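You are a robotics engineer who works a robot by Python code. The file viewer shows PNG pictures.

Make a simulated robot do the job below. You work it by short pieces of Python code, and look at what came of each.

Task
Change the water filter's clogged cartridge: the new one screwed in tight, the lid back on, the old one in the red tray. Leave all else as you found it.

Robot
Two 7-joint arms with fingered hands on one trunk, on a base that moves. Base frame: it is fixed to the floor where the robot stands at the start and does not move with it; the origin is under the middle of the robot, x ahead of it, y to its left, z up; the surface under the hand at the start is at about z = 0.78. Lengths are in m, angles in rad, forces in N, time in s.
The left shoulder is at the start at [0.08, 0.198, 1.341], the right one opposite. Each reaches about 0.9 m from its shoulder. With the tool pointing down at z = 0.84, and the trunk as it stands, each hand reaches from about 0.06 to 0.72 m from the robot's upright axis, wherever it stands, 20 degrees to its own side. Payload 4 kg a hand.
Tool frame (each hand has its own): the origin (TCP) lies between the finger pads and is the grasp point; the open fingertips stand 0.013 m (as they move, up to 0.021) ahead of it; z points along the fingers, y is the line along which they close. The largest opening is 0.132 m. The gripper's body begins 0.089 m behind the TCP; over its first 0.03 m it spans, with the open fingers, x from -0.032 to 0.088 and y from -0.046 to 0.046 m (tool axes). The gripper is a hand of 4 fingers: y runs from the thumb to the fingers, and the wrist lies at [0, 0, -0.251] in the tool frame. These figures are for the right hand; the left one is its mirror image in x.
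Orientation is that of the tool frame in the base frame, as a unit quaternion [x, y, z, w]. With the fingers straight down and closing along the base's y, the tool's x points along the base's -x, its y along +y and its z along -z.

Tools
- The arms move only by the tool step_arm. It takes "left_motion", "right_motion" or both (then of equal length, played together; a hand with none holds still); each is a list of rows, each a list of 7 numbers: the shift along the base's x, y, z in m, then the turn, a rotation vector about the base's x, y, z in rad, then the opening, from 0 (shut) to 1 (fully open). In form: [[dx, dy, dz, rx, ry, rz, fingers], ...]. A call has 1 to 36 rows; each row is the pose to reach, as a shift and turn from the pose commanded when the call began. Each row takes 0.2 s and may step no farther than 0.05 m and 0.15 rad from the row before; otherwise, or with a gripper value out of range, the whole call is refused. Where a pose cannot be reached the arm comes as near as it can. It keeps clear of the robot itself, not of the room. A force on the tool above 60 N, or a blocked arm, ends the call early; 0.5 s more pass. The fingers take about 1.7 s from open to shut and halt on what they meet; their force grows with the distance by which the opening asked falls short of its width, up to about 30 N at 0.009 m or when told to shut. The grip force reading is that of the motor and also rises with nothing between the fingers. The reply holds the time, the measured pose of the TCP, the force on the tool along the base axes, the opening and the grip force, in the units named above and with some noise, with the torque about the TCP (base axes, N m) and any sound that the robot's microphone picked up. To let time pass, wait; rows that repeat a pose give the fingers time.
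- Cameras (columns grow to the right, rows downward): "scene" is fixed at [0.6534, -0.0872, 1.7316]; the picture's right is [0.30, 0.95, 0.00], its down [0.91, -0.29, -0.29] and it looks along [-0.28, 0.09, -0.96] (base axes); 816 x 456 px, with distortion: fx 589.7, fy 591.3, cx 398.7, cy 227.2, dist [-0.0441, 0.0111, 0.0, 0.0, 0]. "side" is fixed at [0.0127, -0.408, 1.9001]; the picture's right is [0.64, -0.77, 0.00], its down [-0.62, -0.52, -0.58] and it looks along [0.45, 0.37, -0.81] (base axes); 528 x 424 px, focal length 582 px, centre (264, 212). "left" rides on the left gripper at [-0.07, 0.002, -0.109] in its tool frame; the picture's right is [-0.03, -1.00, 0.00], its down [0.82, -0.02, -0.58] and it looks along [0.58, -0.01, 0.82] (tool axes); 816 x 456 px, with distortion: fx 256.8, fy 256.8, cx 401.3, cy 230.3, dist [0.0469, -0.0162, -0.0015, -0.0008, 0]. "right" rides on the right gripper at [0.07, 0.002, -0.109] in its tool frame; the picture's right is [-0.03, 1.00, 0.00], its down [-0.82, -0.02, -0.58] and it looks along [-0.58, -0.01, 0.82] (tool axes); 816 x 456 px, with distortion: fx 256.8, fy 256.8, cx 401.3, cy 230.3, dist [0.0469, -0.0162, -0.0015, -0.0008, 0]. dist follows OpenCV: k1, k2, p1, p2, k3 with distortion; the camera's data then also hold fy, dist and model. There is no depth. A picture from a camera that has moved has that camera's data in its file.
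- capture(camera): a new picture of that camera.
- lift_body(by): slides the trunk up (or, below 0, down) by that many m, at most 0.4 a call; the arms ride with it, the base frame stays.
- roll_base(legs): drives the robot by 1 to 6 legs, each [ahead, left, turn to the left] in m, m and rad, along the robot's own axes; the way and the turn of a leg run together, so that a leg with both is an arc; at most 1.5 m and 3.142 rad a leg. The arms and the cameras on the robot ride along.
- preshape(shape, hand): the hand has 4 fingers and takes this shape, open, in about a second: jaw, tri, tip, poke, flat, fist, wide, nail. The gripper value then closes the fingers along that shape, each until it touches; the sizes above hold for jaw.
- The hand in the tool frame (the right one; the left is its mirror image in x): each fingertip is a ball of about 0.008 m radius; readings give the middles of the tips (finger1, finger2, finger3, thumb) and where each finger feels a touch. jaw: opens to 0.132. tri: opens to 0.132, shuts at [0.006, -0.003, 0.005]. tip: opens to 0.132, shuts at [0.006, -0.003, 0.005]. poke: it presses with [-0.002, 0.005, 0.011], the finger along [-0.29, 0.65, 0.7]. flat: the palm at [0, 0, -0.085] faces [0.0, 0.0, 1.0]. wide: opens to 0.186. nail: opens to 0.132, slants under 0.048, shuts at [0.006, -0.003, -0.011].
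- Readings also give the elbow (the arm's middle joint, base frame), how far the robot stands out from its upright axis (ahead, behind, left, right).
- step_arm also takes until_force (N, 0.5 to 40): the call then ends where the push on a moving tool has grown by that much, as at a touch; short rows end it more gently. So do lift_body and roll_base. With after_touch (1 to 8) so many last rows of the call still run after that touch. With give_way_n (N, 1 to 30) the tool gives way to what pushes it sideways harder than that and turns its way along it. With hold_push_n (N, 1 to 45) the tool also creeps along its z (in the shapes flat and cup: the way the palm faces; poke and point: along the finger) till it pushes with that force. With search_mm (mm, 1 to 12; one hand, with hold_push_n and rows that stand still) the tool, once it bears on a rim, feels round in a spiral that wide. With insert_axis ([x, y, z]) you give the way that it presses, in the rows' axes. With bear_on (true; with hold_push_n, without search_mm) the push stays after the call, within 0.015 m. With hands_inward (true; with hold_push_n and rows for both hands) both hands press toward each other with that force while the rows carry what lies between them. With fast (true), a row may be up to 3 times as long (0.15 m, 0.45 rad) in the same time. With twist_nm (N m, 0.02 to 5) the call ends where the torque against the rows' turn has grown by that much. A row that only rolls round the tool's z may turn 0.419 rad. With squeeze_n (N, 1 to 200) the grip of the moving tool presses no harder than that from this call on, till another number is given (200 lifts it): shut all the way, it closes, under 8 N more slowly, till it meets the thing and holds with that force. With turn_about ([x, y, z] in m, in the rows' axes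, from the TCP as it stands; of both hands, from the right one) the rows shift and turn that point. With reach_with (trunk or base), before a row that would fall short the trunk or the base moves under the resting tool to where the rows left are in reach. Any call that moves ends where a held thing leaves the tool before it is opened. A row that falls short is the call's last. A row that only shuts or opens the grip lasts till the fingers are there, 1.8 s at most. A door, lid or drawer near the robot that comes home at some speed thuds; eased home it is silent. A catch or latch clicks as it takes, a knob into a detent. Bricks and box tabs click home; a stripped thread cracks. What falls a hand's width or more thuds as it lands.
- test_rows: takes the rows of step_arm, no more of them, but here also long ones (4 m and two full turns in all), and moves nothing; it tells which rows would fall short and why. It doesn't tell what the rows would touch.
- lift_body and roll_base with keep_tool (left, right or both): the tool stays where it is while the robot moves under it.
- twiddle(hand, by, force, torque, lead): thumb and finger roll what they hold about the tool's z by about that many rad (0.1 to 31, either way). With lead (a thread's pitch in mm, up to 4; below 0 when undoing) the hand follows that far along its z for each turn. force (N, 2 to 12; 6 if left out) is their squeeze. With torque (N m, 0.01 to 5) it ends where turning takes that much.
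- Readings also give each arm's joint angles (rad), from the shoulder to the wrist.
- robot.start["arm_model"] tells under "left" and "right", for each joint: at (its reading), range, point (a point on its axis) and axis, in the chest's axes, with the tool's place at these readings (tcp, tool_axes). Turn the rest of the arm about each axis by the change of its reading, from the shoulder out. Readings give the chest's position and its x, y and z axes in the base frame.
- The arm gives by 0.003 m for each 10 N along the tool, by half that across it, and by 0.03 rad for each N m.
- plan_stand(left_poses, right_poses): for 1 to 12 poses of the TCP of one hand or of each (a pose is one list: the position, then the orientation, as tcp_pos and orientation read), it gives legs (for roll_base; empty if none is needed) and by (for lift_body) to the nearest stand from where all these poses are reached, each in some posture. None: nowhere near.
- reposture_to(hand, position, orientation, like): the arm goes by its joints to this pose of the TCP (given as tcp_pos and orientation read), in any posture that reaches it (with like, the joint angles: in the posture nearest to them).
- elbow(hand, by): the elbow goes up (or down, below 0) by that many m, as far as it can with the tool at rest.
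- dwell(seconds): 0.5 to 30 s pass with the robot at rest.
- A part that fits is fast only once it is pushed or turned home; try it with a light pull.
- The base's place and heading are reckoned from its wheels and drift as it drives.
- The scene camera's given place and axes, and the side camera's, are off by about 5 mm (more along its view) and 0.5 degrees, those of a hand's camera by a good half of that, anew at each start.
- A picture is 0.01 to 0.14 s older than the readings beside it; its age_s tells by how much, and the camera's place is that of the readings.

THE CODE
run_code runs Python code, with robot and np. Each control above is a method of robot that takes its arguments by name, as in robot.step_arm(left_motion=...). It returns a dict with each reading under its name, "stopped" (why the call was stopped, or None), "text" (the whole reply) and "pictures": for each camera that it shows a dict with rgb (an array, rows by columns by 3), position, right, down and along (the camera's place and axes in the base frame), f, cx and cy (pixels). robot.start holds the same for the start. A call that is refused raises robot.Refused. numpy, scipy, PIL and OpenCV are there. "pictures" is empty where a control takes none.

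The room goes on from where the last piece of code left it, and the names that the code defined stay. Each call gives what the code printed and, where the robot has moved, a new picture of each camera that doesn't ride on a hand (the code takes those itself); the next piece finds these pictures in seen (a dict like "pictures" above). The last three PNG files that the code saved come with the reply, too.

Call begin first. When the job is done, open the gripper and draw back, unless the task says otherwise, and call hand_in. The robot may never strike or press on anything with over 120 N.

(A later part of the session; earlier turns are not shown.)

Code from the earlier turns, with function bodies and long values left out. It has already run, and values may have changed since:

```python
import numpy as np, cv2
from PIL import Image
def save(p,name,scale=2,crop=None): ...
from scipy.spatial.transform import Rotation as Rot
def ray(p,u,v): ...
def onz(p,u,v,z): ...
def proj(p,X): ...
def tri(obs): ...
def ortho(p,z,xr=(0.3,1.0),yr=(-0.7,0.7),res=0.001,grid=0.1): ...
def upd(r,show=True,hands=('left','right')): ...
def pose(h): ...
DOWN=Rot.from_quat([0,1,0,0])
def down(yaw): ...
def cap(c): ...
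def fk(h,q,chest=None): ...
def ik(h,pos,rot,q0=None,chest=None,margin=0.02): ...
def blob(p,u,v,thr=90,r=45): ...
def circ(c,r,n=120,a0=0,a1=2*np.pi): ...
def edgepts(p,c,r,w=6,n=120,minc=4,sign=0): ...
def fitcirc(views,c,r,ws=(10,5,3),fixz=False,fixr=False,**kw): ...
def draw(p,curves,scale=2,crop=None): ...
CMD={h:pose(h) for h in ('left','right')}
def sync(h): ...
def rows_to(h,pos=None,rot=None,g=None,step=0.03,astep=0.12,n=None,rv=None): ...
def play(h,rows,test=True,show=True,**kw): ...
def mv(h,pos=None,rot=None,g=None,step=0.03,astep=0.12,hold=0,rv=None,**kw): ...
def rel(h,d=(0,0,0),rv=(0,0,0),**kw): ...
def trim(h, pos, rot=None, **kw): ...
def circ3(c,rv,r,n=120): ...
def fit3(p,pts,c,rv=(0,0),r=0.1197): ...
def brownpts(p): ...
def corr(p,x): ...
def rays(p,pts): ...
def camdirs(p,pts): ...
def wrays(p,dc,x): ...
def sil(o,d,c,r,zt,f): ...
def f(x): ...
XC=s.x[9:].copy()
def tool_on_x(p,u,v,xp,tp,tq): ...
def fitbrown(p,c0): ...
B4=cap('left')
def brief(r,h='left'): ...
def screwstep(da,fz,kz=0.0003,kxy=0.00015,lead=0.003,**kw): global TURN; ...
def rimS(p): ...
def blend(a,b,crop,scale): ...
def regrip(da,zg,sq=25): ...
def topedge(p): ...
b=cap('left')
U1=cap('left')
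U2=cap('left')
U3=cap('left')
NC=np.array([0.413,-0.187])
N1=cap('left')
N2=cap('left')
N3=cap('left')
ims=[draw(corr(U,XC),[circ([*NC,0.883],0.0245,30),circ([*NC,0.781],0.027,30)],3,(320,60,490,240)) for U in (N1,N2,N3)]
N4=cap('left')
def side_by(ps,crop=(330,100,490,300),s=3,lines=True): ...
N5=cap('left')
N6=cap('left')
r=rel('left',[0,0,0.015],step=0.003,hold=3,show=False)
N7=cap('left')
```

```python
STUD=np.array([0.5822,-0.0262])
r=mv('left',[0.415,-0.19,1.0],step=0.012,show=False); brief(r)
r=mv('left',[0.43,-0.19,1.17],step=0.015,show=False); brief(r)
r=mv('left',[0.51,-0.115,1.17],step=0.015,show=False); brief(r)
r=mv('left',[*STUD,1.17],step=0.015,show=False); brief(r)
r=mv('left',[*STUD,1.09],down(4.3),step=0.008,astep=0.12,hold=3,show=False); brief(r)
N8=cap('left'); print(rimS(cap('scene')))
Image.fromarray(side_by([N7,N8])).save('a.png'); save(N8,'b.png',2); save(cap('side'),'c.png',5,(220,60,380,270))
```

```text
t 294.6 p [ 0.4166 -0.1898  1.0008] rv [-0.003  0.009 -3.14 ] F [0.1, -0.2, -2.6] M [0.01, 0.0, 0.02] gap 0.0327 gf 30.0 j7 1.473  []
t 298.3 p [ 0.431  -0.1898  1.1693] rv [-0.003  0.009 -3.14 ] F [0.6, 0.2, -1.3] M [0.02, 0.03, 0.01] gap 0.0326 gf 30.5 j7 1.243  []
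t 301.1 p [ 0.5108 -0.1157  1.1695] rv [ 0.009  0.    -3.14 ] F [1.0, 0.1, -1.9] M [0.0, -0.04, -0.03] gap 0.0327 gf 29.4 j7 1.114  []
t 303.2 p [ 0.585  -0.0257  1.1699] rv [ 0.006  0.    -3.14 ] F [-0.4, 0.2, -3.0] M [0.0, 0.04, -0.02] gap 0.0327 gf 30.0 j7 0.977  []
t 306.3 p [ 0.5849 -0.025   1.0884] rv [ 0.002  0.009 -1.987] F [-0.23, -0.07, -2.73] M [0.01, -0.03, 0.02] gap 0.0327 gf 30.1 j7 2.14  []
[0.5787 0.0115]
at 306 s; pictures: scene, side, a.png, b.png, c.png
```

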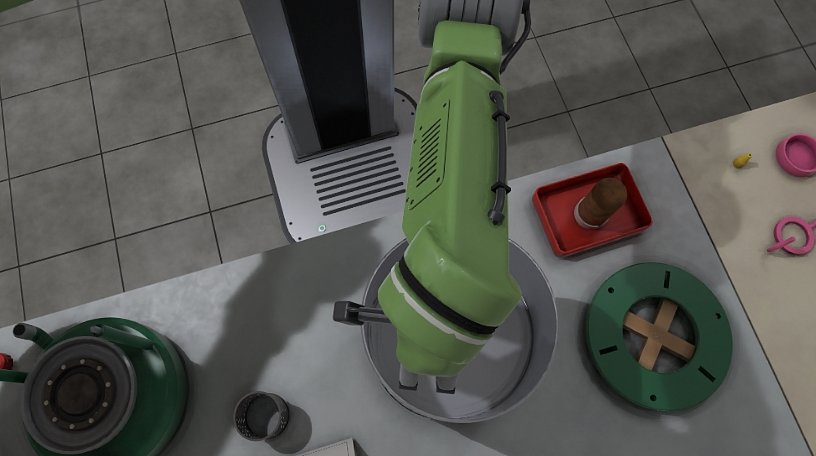

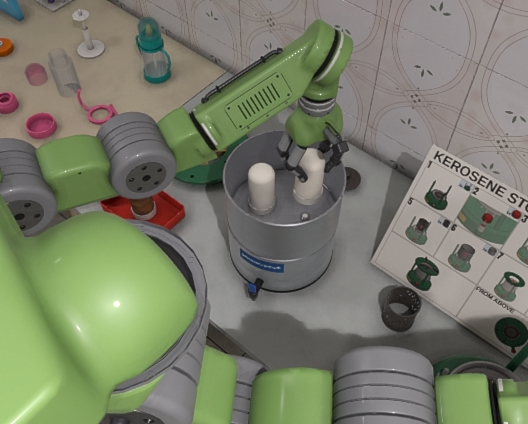

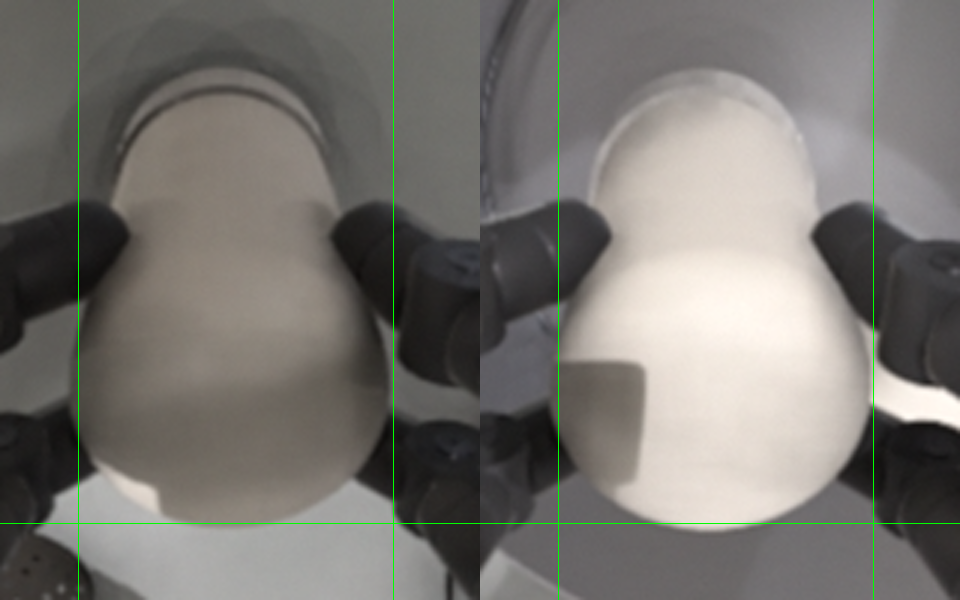

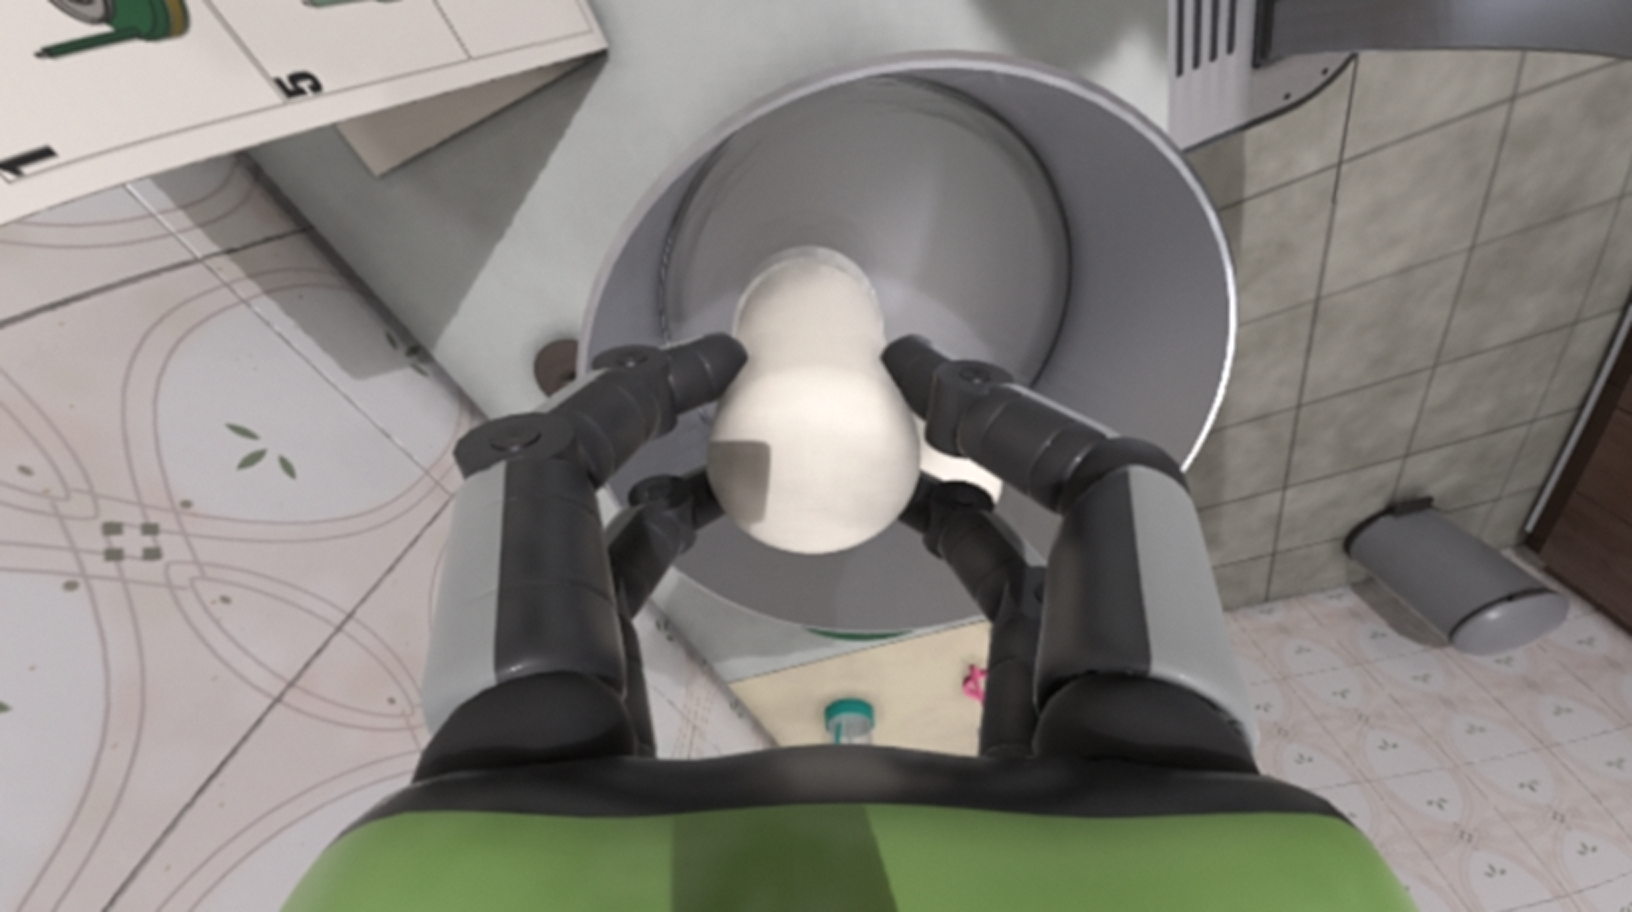

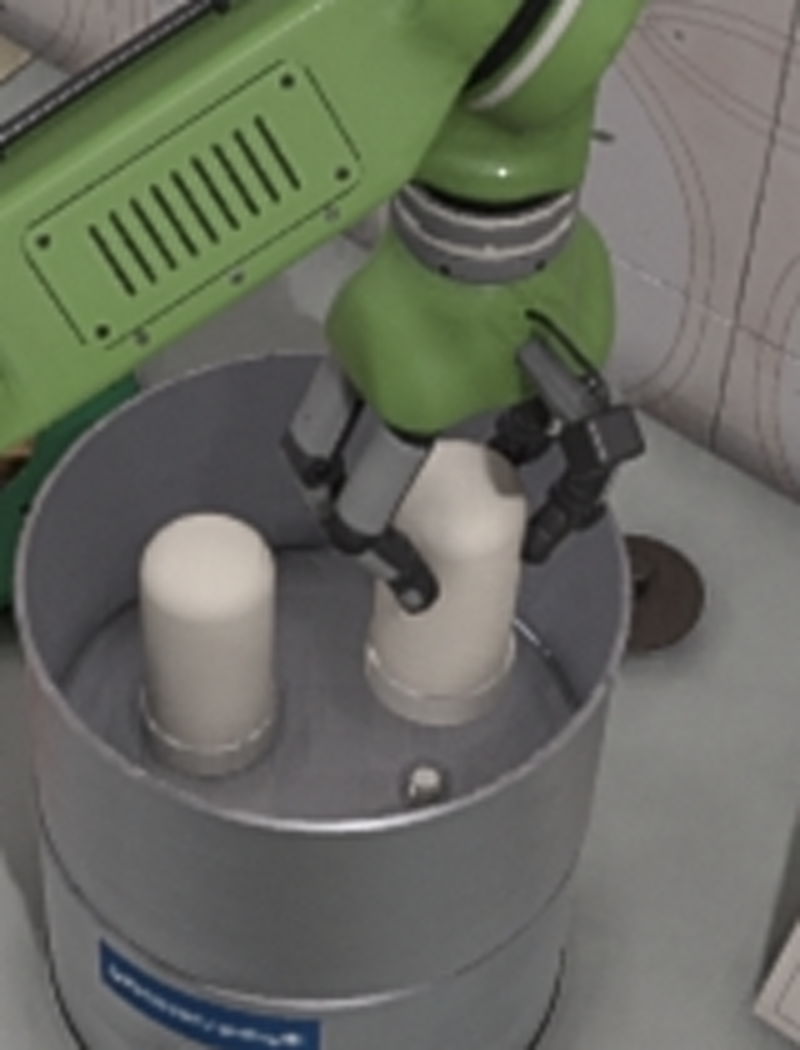

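```python
REF=b  # picture at cmd (0.5824,-0.0263,1.0465), yaw -1.955, just after the old one came off
r=mv('left',[STUD[0]-0.0015,STUD[1]-0.0008,1.0465],down(2*np.pi-1.955),step=0.006,hold=3,show=False); brief(r)
N9=cap('left')
def rel_rim(p):
    q=corr(p,XC); x=fitcirc([q],[0.5675,0.0195,1.041],0.1115,ws=(8,4,3),fixr=True)[0]
    return x[:3]-np.array(p['position'])
print(rel_rim(REF),rel_rim(N9),rel_rim(REF)-rel_rim(N9))
print(REF['along'],N9['along'])
Image.fromarray(blend(REF,N9,(0,0,816,456),2)).save('a.png')
```

```text
t 309.0 p [ 0.5817 -0.0263  1.0465] rv [ 0.007  0.007 -1.959] F [-0.12, 0.16, -2.5] M [0.01, 0.0, 0.01] gap 0.0327 gf 30.1 j7 2.26  []
[ 0.0109  0.1106 -0.118 ] [ 0.0121  0.1108 -0.1165] [-0.0012 -0.0002 -0.0015]
[ 0.2002  0.5396 -0.8178] [ 0.2072  0.5481 -0.8103]
at 309 s; pictures: scene, side, a.png
```

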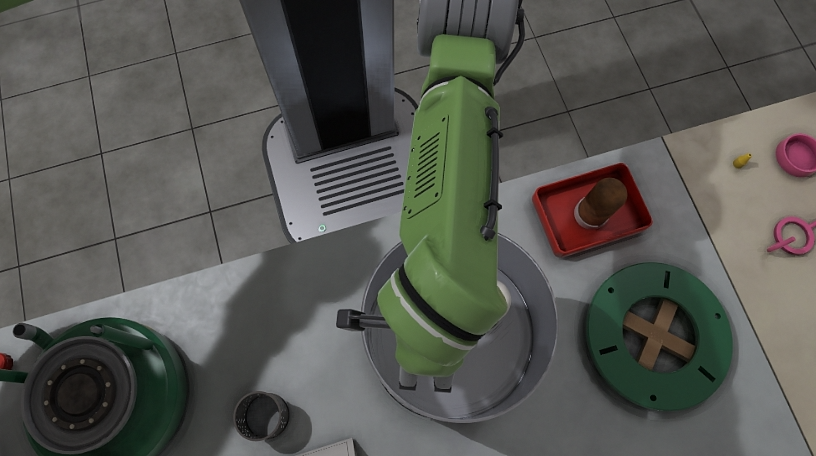

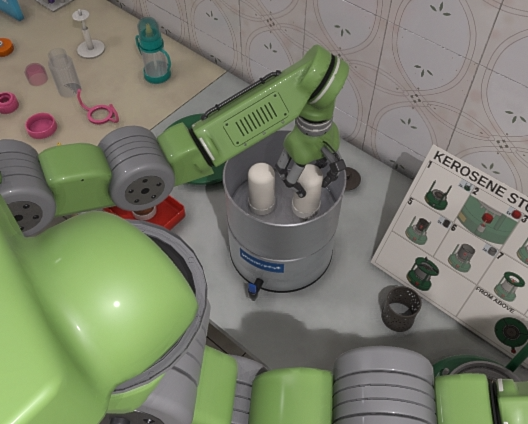

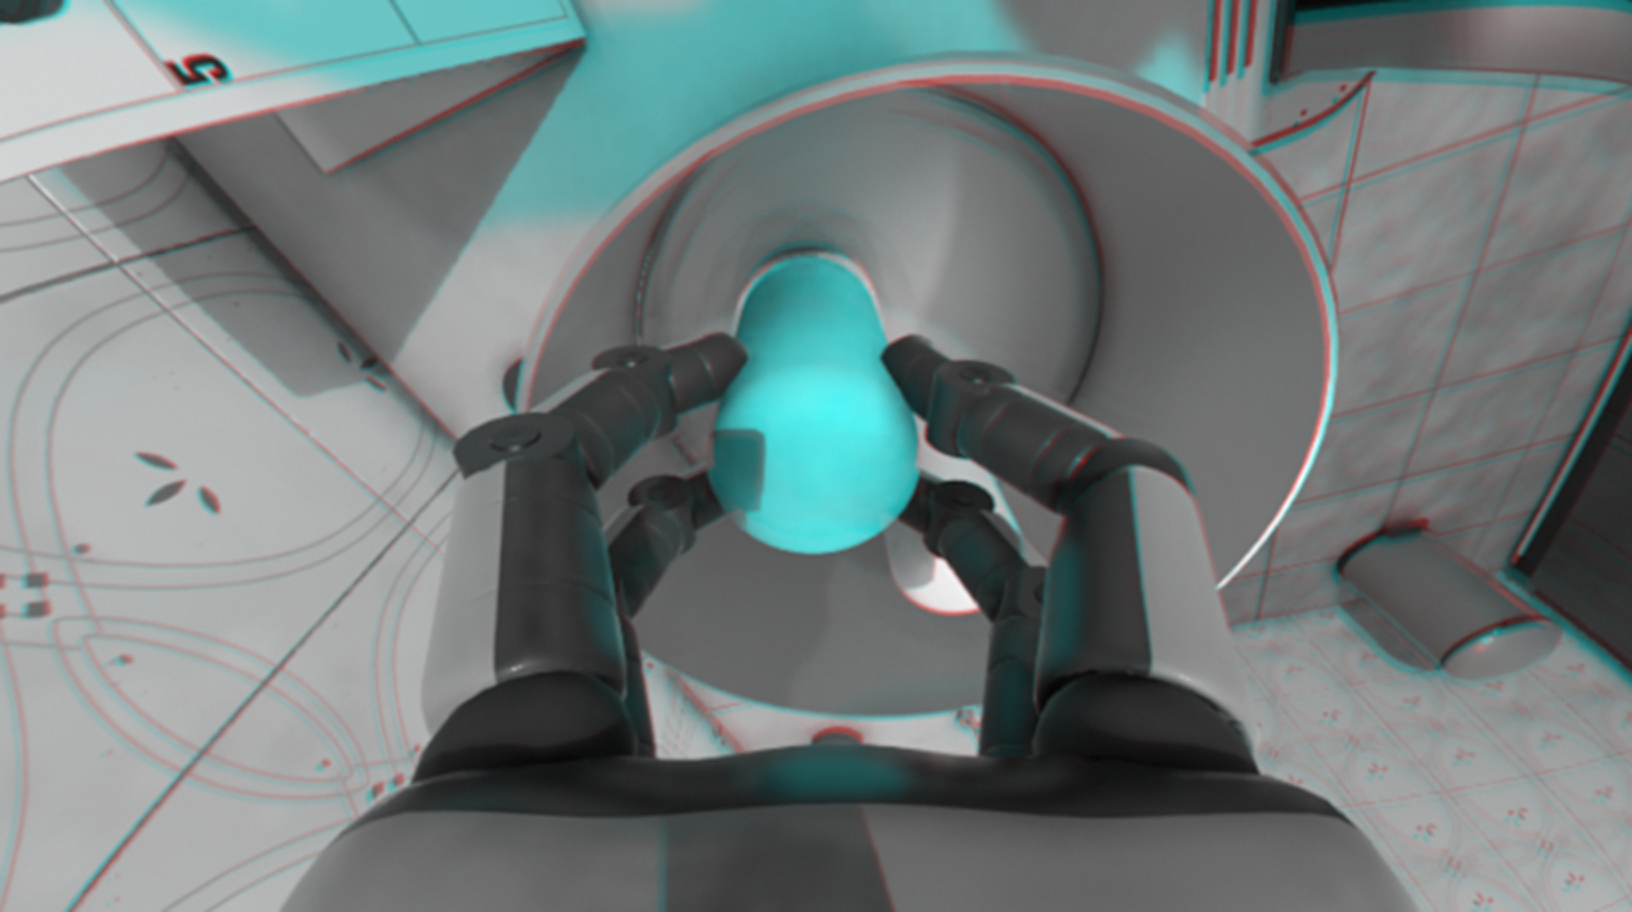

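```python
qp=Rot.from_rotvec([0,-0.012,3.138])*DOWN
AX=qp.inv().apply([0,0,-1.]); print('axis in tool',AX)
p,q=pose('left'); ax=q.apply(AX); print('axis now',ax,'tool z',q.apply([0,0,1.]))
qref=Rot.from_rotvec([-0.005,0.005,-1.955])*DOWN; print('ref tool z',qref.apply([0,0,1.]))
rv=np.cross(ax,[0,0,-1.]); print(rv)
r=rel('left',rv=rv*0.9,hold=3,show=False); brief(r)
p,q=pose('left'); print('axis now',q.apply(AX))
N10=cap('left')
def rim_rel_tcp(pic,tcp): 
    x=fitcirc([corr(pic,XC)],[0.5675,0.0195,1.041],0.1115,ws=(8,4,3),fixr=True)[0]; return x[:3]-tcp
def tcp_of(pic):
    B=np.stack([pic['right'],pic['down'],pic['along']],1)
    Bt=np.array([[-0.03,-1,0],[0.82,-0.02,-0.58],[0.58,-0.01,0.82]]).T
    return None
ref=rim_rel_tcp(REF,np.array([0.5819,-0.0268,1.0475])); now=rim_rel_tcp(N10,p); print(ref,now,now-ref)
print('contacts',r.get('left_touch'))
```

```text
axis in tool [0.     0.0076 1.    ]
axis now [ 0.0087  0.0054 -0.9999] tool z [ 0.0016  0.0083 -1.    ]
ref tool z [-0.0059  0.0011 -1.    ]
[-0.0054  0.0087  0.    ]
t 310.3 p [ 0.5821 -0.0262  1.0473] rv [-0.012  0.009 -1.955] F [-0.2, -0.3, -2.75] M [0.0, -0.02, 0.0] gap 0.0327 gf 29.9 j7 2.262  []
axis now [-0.0057 -0.0018 -1.    ]
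[-0.0136  0.0458 -0.009 ] [-0.0142  0.0471 -0.0093] [-0.0006  0.0013 -0.0004]
contacts [[-0.0157, 0.021, 0.0039], [0.0157, 0.0198, 0.005], [0.0164, -0.0182, 0.0039], [-0.0158, -0.0196, 0.0051]]
at 310 s; pictures: scene, side
```

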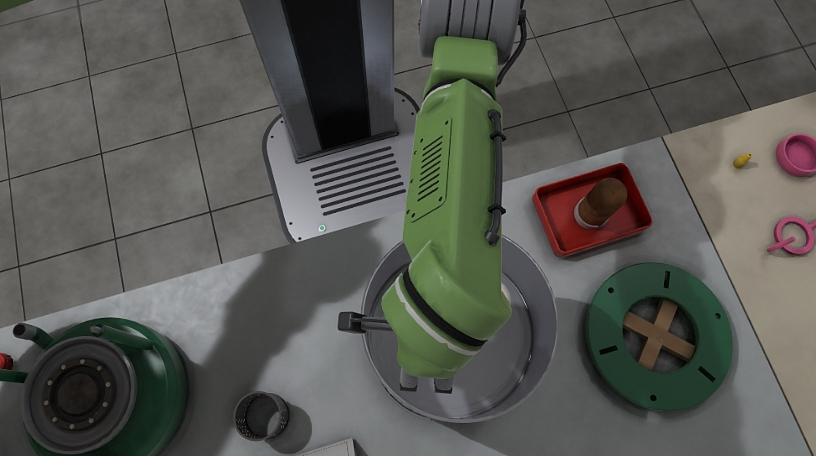

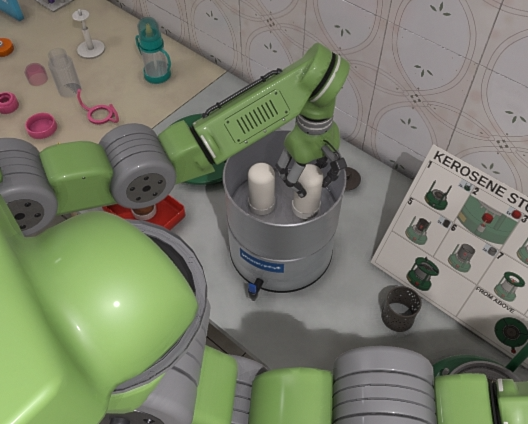

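```python
r=rel('left',[0,0.0005,-0.012],rv=-rv*0.4,step=0.003,hold=2,show=False); brief(r)
r=rel('left',[0,0,-0.028],step=0.001,until_force=2.5,show=False); brief(r)
r=upd(robot.dwell(seconds=0.6),False); brief(r); print(r['text'])
N11=cap('left'); save(N11,'a.png',2); save(cap('side'),'b.png',5,(220,90,380,300))
```

```text
t 312.2 p [ 0.5823 -0.0258  1.035 ] rv [-0.007  0.002 -1.955] F [-0.03, 0.09, -2.55] M [-0.01, -0.05, 0.0] gap 0.0327 gf 29.9 j7 2.292  []
t 318.4 p [ 0.5822 -0.0263  1.0108] rv [-0.009  0.005 -1.955] F [0.4, -1.5, -5.5] M [-0.02, -0.01, -0.03] gap 0.0327 gf 30.5 j7 2.344 stopped in row 28 (left hand): the force on the tool changed by as much as was asked; the commanded pose now lies on the row's line, as far along as the tool got []
t 318.9 p [ 0.5825 -0.0261  1.0139] rv [-0.005  0.002 -1.955] F [0.34, -0.96, -4.97] M [-0.04, 0.01, 0.01] gap 0.0327 gf 30.1 j7 2.339  []
time: 318.9
left_tcp_pos: [0.5825, -0.0261, 1.0139]
left_orientation: [0.829, 0.559, -0.002, -0.001]
left_wrist_force: [0.4, -0.1, -1.5]
left_mean force: [0.34, -0.96, -4.97]
left_moment: [-0.04, 0.01, 0.01]
left_finger_gap: 0.0327
left_grip_force: 30.1
left_shape: jaw
left_fingertips: [[-0.0176, 0.0243, 0.0035], [0.0176, 0.023, 0.0048], [0.0181, -0.0228, 0.0032], [-0.0196, -0.0226, 0.0054]]
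left_touch: [[-0.0158, 0.0204, 0.0036], [0.0156, 0.0199, 0.0052], [0.0157, -0.0191, 0.0044], [-0.0153, -0.0201, 0.0043]]
left_joint angles: [-0.415, 0.487, 0.531, 0.799, 2.311, 2.292, 2.339]
left_elbow: [0.2986, 0.1002, 1.228]
right_tcp_pos: [0.3794, -0.6246, 1.1709]
right_orientation: [-0.001, 1.0, 0.001, 0.001]
right_wrist_force: [-0.4, 0.6, -2.6]
right_mean force: [0.34, -0.1, -2.37]
right_moment: [-0.03, -0.01, -0.01]
right_finger_gap: 0.0087
right_grip_force: 24.7
right_shape: jaw
right_fingertips: [[0.0179, 0.0016, 0.0016], [-0.0181, 0.0021, 0.0014], [-0.0183, -0.0076, 0.0015], [0.0194, -0.0085, 0.0029]]
right_touch: [-, -, [-0.0183, -0.0062, 0.0017], -]
right_joint angles: [0.963, 0.379, 1.395, 0.175, 2.131, 2.538, -0.407]
right_elbow: [0.2055, -0.3796, 1.3475]
trunk travel left (down, up): [-0.843, -0.003]
robot x, y, heading: [-0.001, -0.0008, 0.001]
stands out: [0.65, 0.275, 0.284, 0.68]
chest position: [0.005, -0.0034, 1.4326]
chest axes: [[1.0, 0.0001, -0.0032], [-0.0001, 1.0, 0.0024], [0.0032, -0.0024, 1.0]]
at 319 s; pictures: scene, side, a.png, b.png
```

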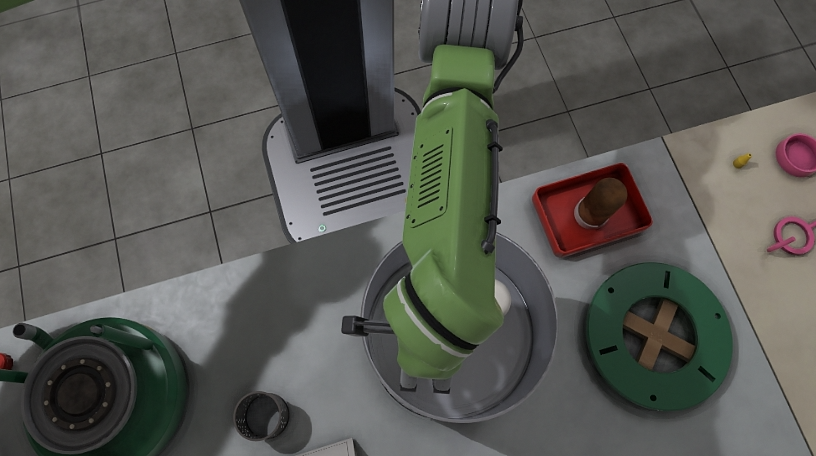

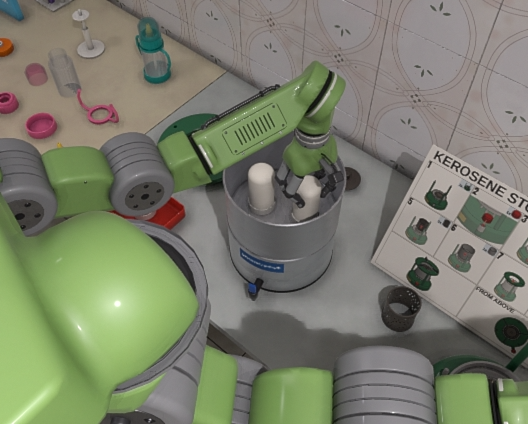

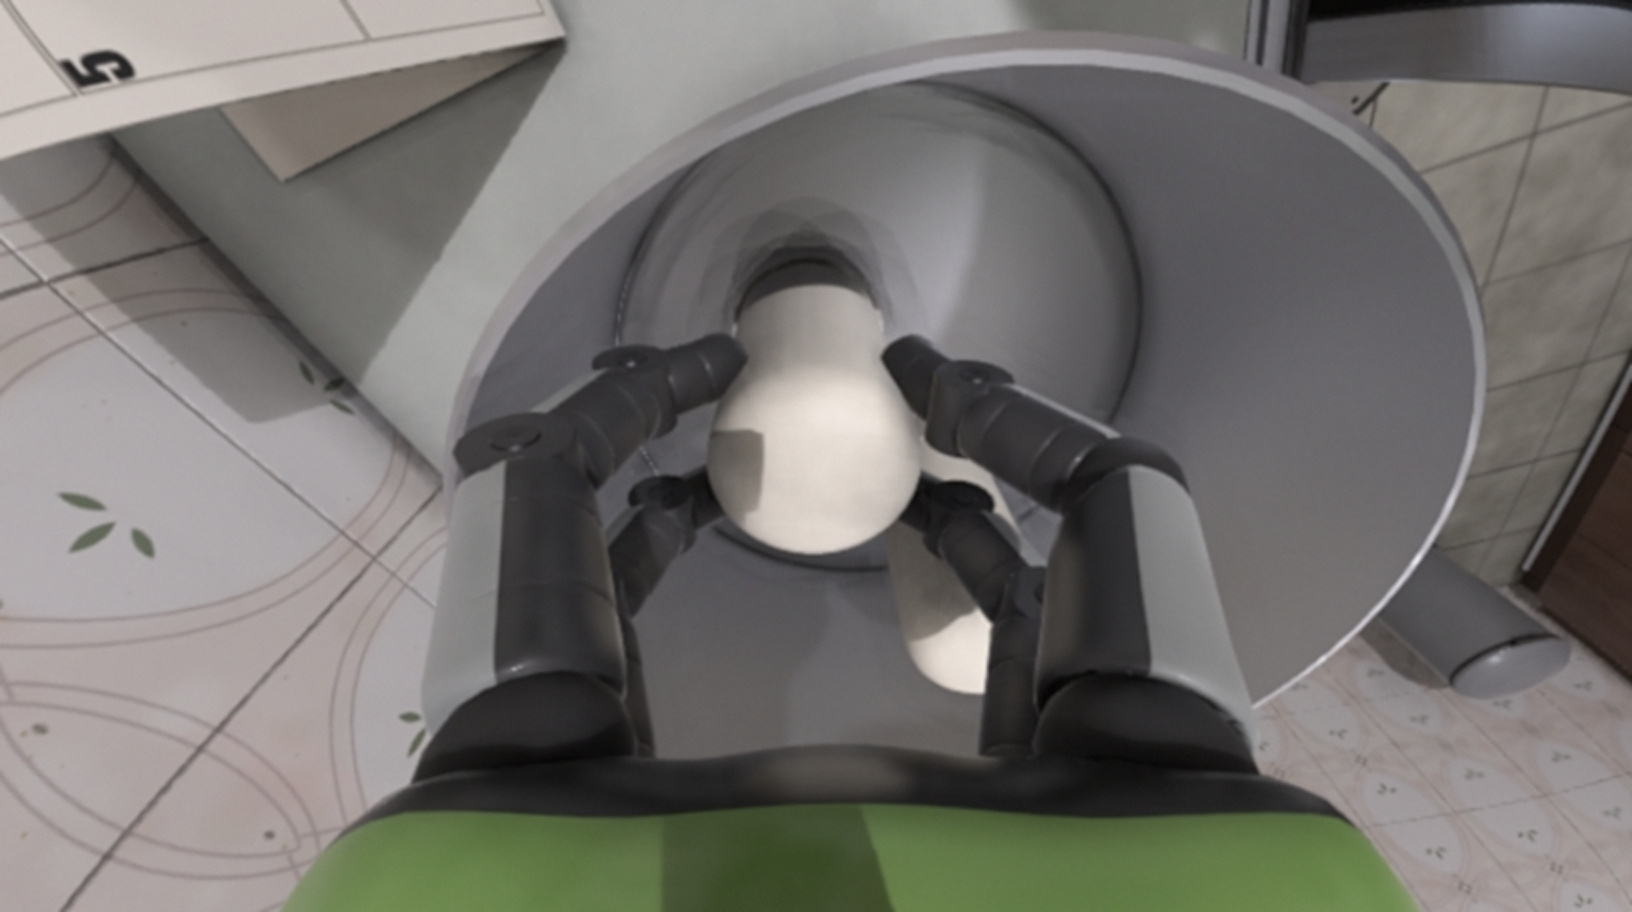

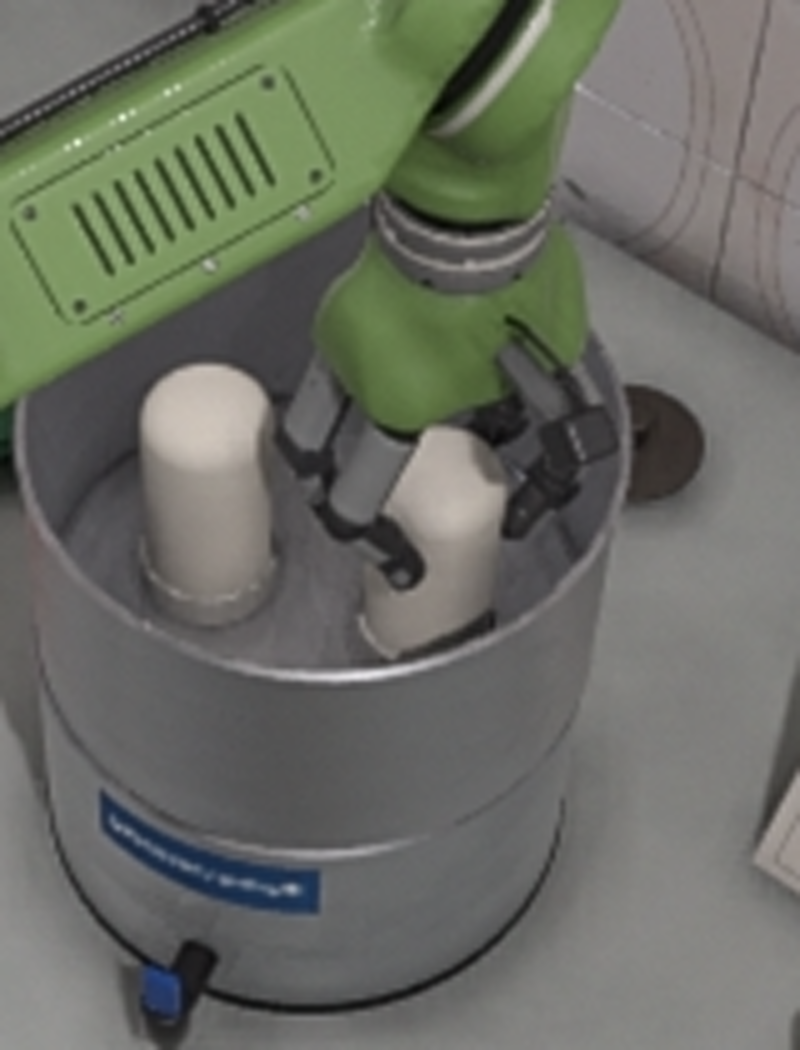

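```python
sync('left'); TURN=0.0
for i in range(3):
    r=screwstep(0.0,1.5,kz=0.0002)
    if r['left_mean force'][2]>0.5: break
for i in range(16):
    r=screwstep(-0.35,1.5,twist_nm=0.25,lead=0.002,kz=0.00022)
    if r['stopped'] or np.linalg.norm(r['left_wrist_force'])>12 or r['left_joint angles'][6]<-2.3 or abs(r['left_moment'][2])>0.2: break
N12=cap('left'); save(N12,'a.png',2); save(cap('side'),'b.png',5,(220,90,380,300)); print(rimS(cap('scene')))
```

```text
turn 0.00 cmd [ 0.5826 -0.0262  1.0126] t 320.1 p [ 0.5807 -0.0265  1.0115] rv [-0.007  0.005 -1.955] F [-0.21, -0.34, -2.6] M [0.02, 0.02, 0.0] gap 0.0327 gf 29.5 j7 2.346  []
turn 0.00 cmd [ 0.5825 -0.0263  1.0118] t 321.1 p [ 0.5814 -0.0272  1.0113] rv [-0.007  0.005 -1.955] F [-0.13, -0.12, -2.1] M [-0.02, 0.01, 0.04] gap 0.0327 gf 30.0 j7 2.346  []
turn 0.00 cmd [ 0.5825 -0.0263  1.0111] t 322.2 p [ 0.5813 -0.027   1.0112] rv [-0.007  0.005 -1.955] F [-0.15, 0.1, -1.17] M [-0.02, -0.02, 0.01] gap 0.0327 gf 30.5 j7 2.346  []
turn -0.35 cmd [ 0.5825 -0.0263  1.0104] t 323.8 p [ 0.5811 -0.0271  1.0111] rv [-0.008  0.008 -2.303] F [0.45, -0.32, -0.2] M [-0.06, -0.05, -0.04] gap 0.0327 gf 30.6 j7 2.007  []
turn -0.70 cmd [ 0.5825 -0.0263  1.0099] t 325.2 p [ 0.5817 -0.0273  1.011 ] rv [-0.008  0.008 -2.651] F [0.48, -0.47, -0.29] M [-0.04, 0.0, 0.0] gap 0.0327 gf 30.3 j7 1.674  []
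turn -1.05 cmd [ 0.5826 -0.0264  1.0094] t 326.8 p [ 0.5818 -0.0275  1.0108] rv [-0.006  0.012 -3.002] F [0.96, -0.93, 2.06] M [-0.02, -0.01, 0.02] gap 0.0328 gf 30.0 j7 1.339  []
turn -1.40 cmd [ 0.5828 -0.0266  1.0094] t 328.2 p [ 0.5826 -0.0263  1.0106] rv [ 0.006 -0.012  2.925] F [1.22, -1.28, 3.07] M [-0.06, 0.0, 0.05] gap 0.0328 gf 29.8 j7 0.998  []
turn -1.75 cmd [ 0.5829 -0.0267  1.0096] t 329.8 p [ 0.5825 -0.0265  1.0106] rv [-0.    -0.011  2.58 ] F [0.95, -1.38, 0.72] M [0.02, 0.05, 0.0] gap 0.033 gf 30.1 j7 0.668  []
turn -2.10 cmd [ 0.5831 -0.027   1.0093] t 331.2 p [ 0.5825 -0.0267  1.0105] rv [ 0.005 -0.012  2.23 ] F [0.67, -1.38, 0.42] M [-0.05, 0.04, -0.03] gap 0.033 gf 30.1 j7 0.342  []
turn -2.45 cmd [ 0.5832 -0.0272  1.009 ] t 332.8 p [ 0.5824 -0.0268  1.0104] rv [-0.    -0.007  1.879] F [0.69, -0.9, 0.13] M [0.03, -0.01, -0.01] gap 0.033 gf 30.2 j7 0.007  []
turn -2.80 cmd [ 0.5833 -0.0273  1.0086] t 334.2 p [ 0.583  -0.0261  1.0102] rv [ 0.002 -0.004  1.531] F [-1.3, 0.41, 2.83] M [0.02, -0.06, 0.04] gap 0.0331 gf 30.1 j7 -0.328  []
turn -3.15 cmd [ 0.5831 -0.0272  1.0088] t 335.8 p [ 0.5828 -0.0261  1.0101] rv [-0.002 -0.002  1.179] F [-2.08, 0.37, 2.63] M [0.0, -0.04, 0.05] gap 0.0331 gf 29.8 j7 -0.667  []
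turn -3.50 cmd [ 0.5828 -0.0272  1.0089] t 337.2 p [ 0.5826 -0.0261  1.01  ] rv [ 0.    -0.002  0.825] F [-1.85, 0.36, 2.74] M [0.0, -0.05, 0.01] gap 0.0331 gf 30.7 j7 -1.005  []
turn -3.85 cmd [ 0.5825 -0.0271  1.0091] t 338.8 p [ 0.5814 -0.0276  1.0095] rv [-0.002  0.     0.474] F [-2.93, 0.54, 0.0] M [0.01, -0.06, 0.05] gap 0.0331 gf 30.4 j7 -1.344  []
turn -4.20 cmd [ 0.5821 -0.027   1.0086] t 340.2 p [ 0.5813 -0.0274  1.0094] rv [-0.002  0.     0.126] F [-3.0, -0.25, 0.08] M [-0.05, -0.04, 0.04] gap 0.0331 gf 30.0 j7 -1.695  []
turn -4.55 cmd [ 0.5816 -0.0271  1.0082] t 341.8 p [ 0.5811 -0.0272  1.0092] rv [-0.002  0.    -0.22 ] F [-1.21, -0.41, 1.88] M [-0.05, -0.05, -0.02] gap 0.0331 gf 29.9 j7 -2.049  []
turn -4.90 cmd [ 0.5814 -0.0271  1.0082] t 343.2 p [ 0.5814 -0.0266  1.0097] rv [-0.004  0.002 -0.568] F [-0.78, 1.77, 5.48] M [-0.04, -0.02, 0.02] gap 0.0333 gf 30.4 j7 -2.389  []
[0.5786 0.0115]
at 343 s; pictures: scene, side, a.png, b.png
```

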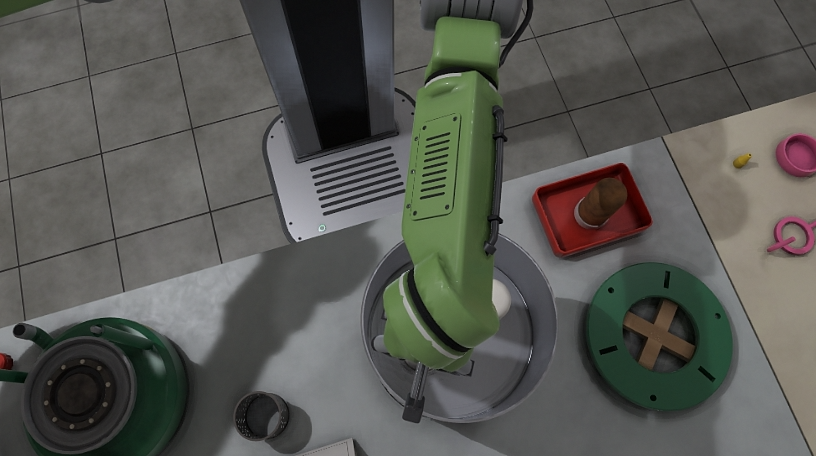

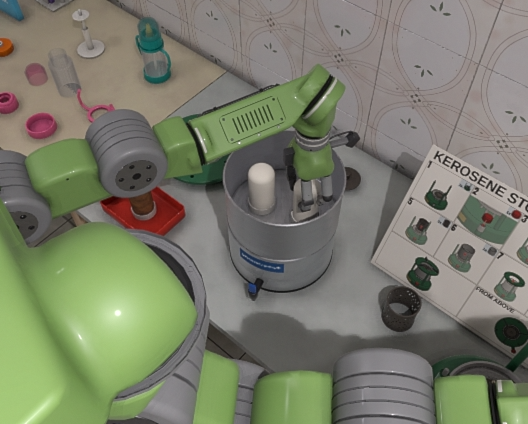

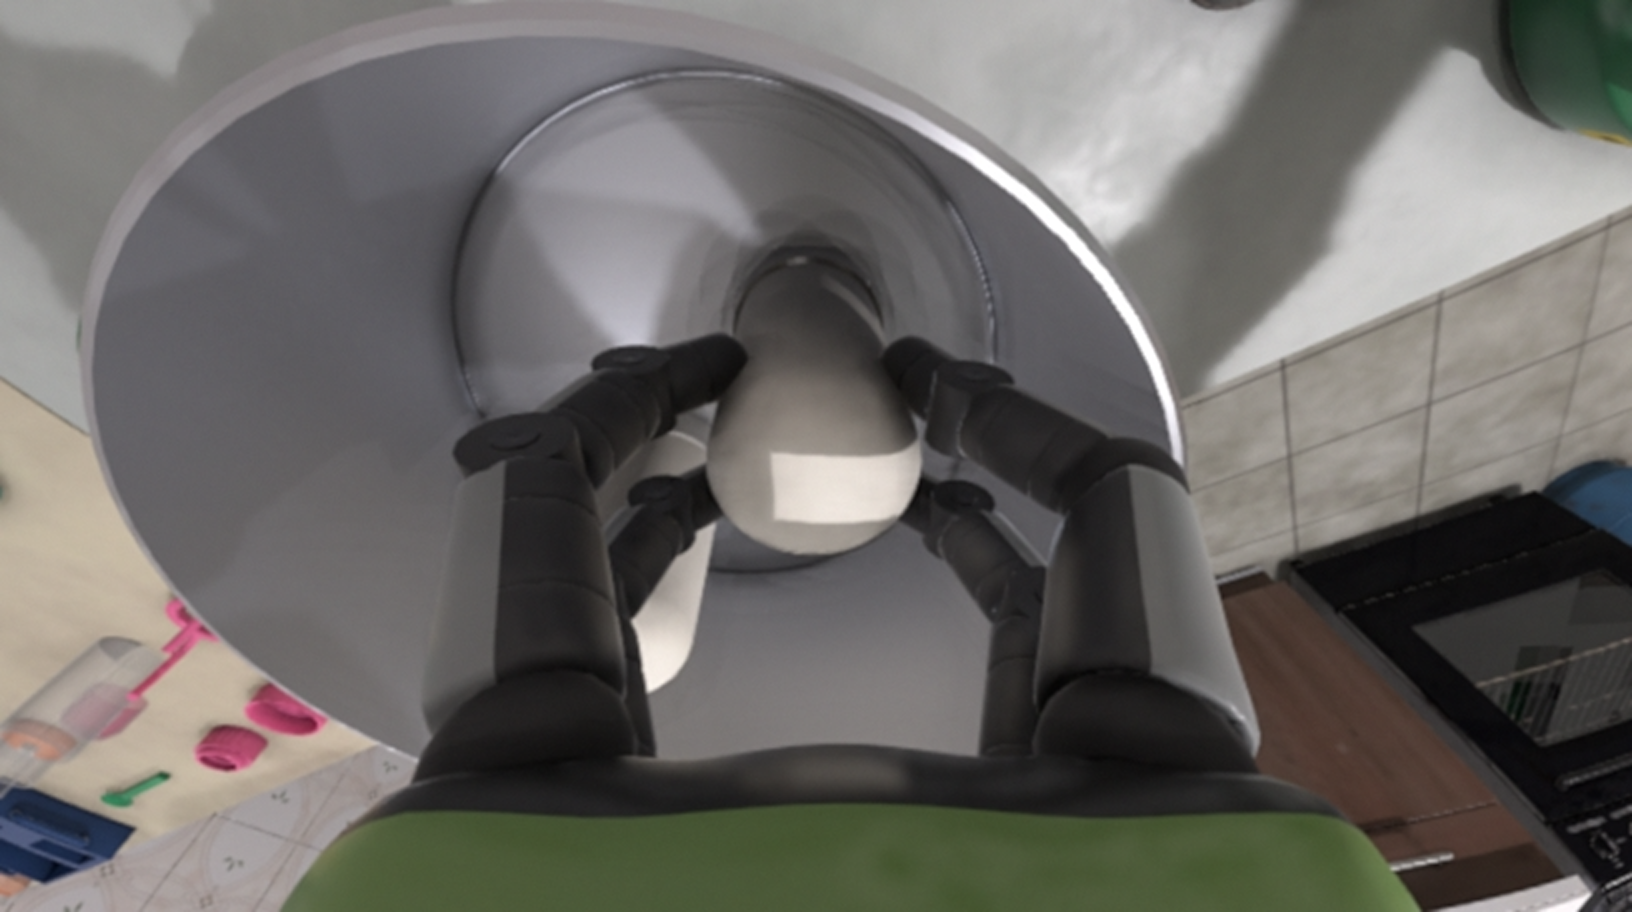

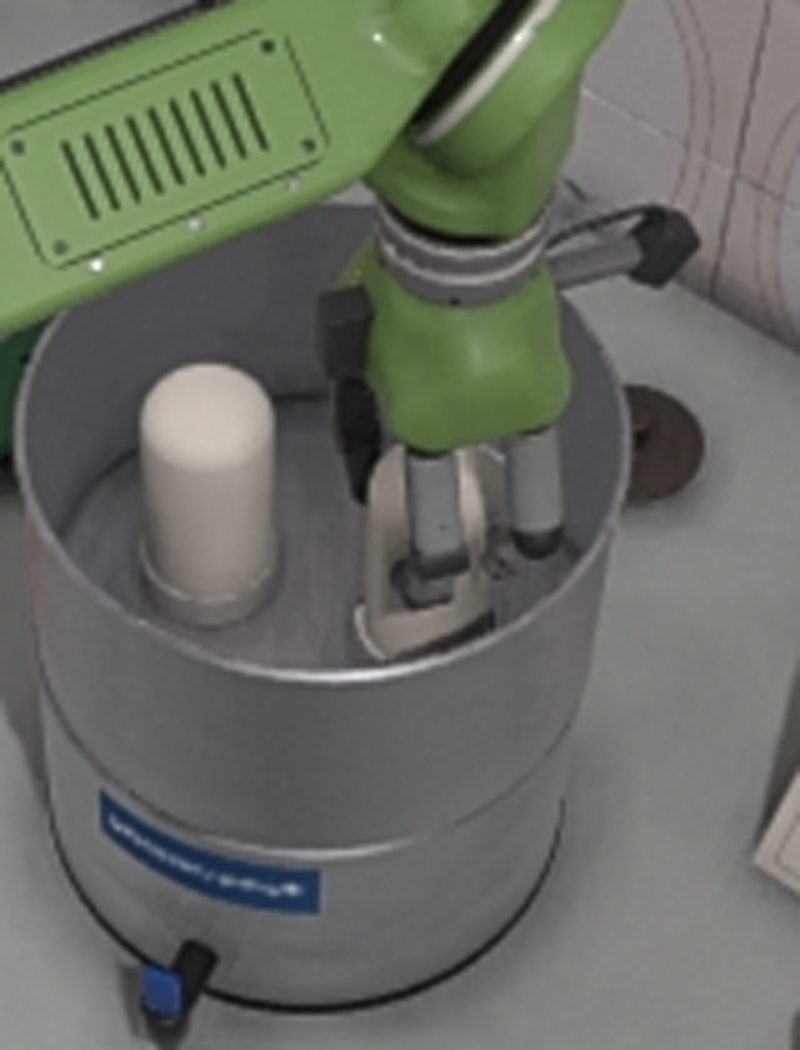

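```python
z0=CMD['left'][0][2]; caught=False
for i in range(7):
    r=rel('left',[0,0,0.0007],hold=2,show=False); print(CMD['left'][0],end=' '); brief(r)
    if r['left_mean force'][2]<-4.3: caught=True; break
print('caught',caught)
r=rel('left',[0,0,-0.0012],hold=2,show=False); brief(r)
```

```text
[ 0.5814 -0.0271  1.0089] t 344.4 p [ 0.5814 -0.0266  1.0097] rv [-0.004  0.004 -0.568] F [-0.67, 2.2, 3.71] M [-0.08, -0.09, 0.0] gap 0.0333 gf 30.4 j7 -2.389  []
[ 0.5814 -0.0271  1.0096] t 345.4 p [ 0.5814 -0.0266  1.0097] rv [-0.004  0.004 -0.568] F [-0.57, 0.09, 3.39] M [-0.04, -0.04, 0.06] gap 0.0333 gf 29.8 j7 -2.391  []
[ 0.5814 -0.0271  1.0103] t 346.6 p [ 0.5813 -0.0266  1.0098] rv [-0.004  0.004 -0.568] F [0.81, 1.62, 2.48] M [-0.03, -0.07, 0.05] gap 0.0332 gf 29.9 j7 -2.391  []
[ 0.5814 -0.0271  1.011 ] t 347.6 p [ 0.5814 -0.0266  1.0099] rv [-0.004  0.004 -0.566] F [1.33, 0.47, 0.41] M [-0.07, -0.05, 0.02] gap 0.0332 gf 29.9 j7 -2.393  []
[ 0.5814 -0.0271  1.0117] t 348.8 p [ 0.5815 -0.0265  1.0099] rv [-0.004  0.004 -0.566] F [-1.4, 0.3, -1.8] M [-0.04, -0.05, 0.01] gap 0.0333 gf 29.9 j7 -2.393  []
[ 0.5814 -0.0271  1.0124] t 350.6 p [ 0.5816 -0.0265  1.0101] rv [-0.004  0.006 -0.566] F [-0.96, -0.42, -4.16] M [-0.07, -0.08, 0.02] gap 0.0333 gf 29.7 j7 -2.395  []
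[ 0.5814 -0.0271  1.0131] t 351.7 p [ 0.5805 -0.0256  1.0097] rv [-0.004  0.004 -0.566] F [-0.53, -0.5, -9.37] M [-0.09, -0.03, 0.04] gap 0.0333 gf 29.9 j7 -2.414  []
caught True
t 352.8 p [ 0.5804 -0.0258  1.0095] rv [-0.004  0.002 -0.568] F [-0.74, 1.93, -7.61] M [-0.09, -0.04, 0.03] gap 0.0333 gf 29.4 j7 -2.424  []
at 353 s; pictures: scene, side
```

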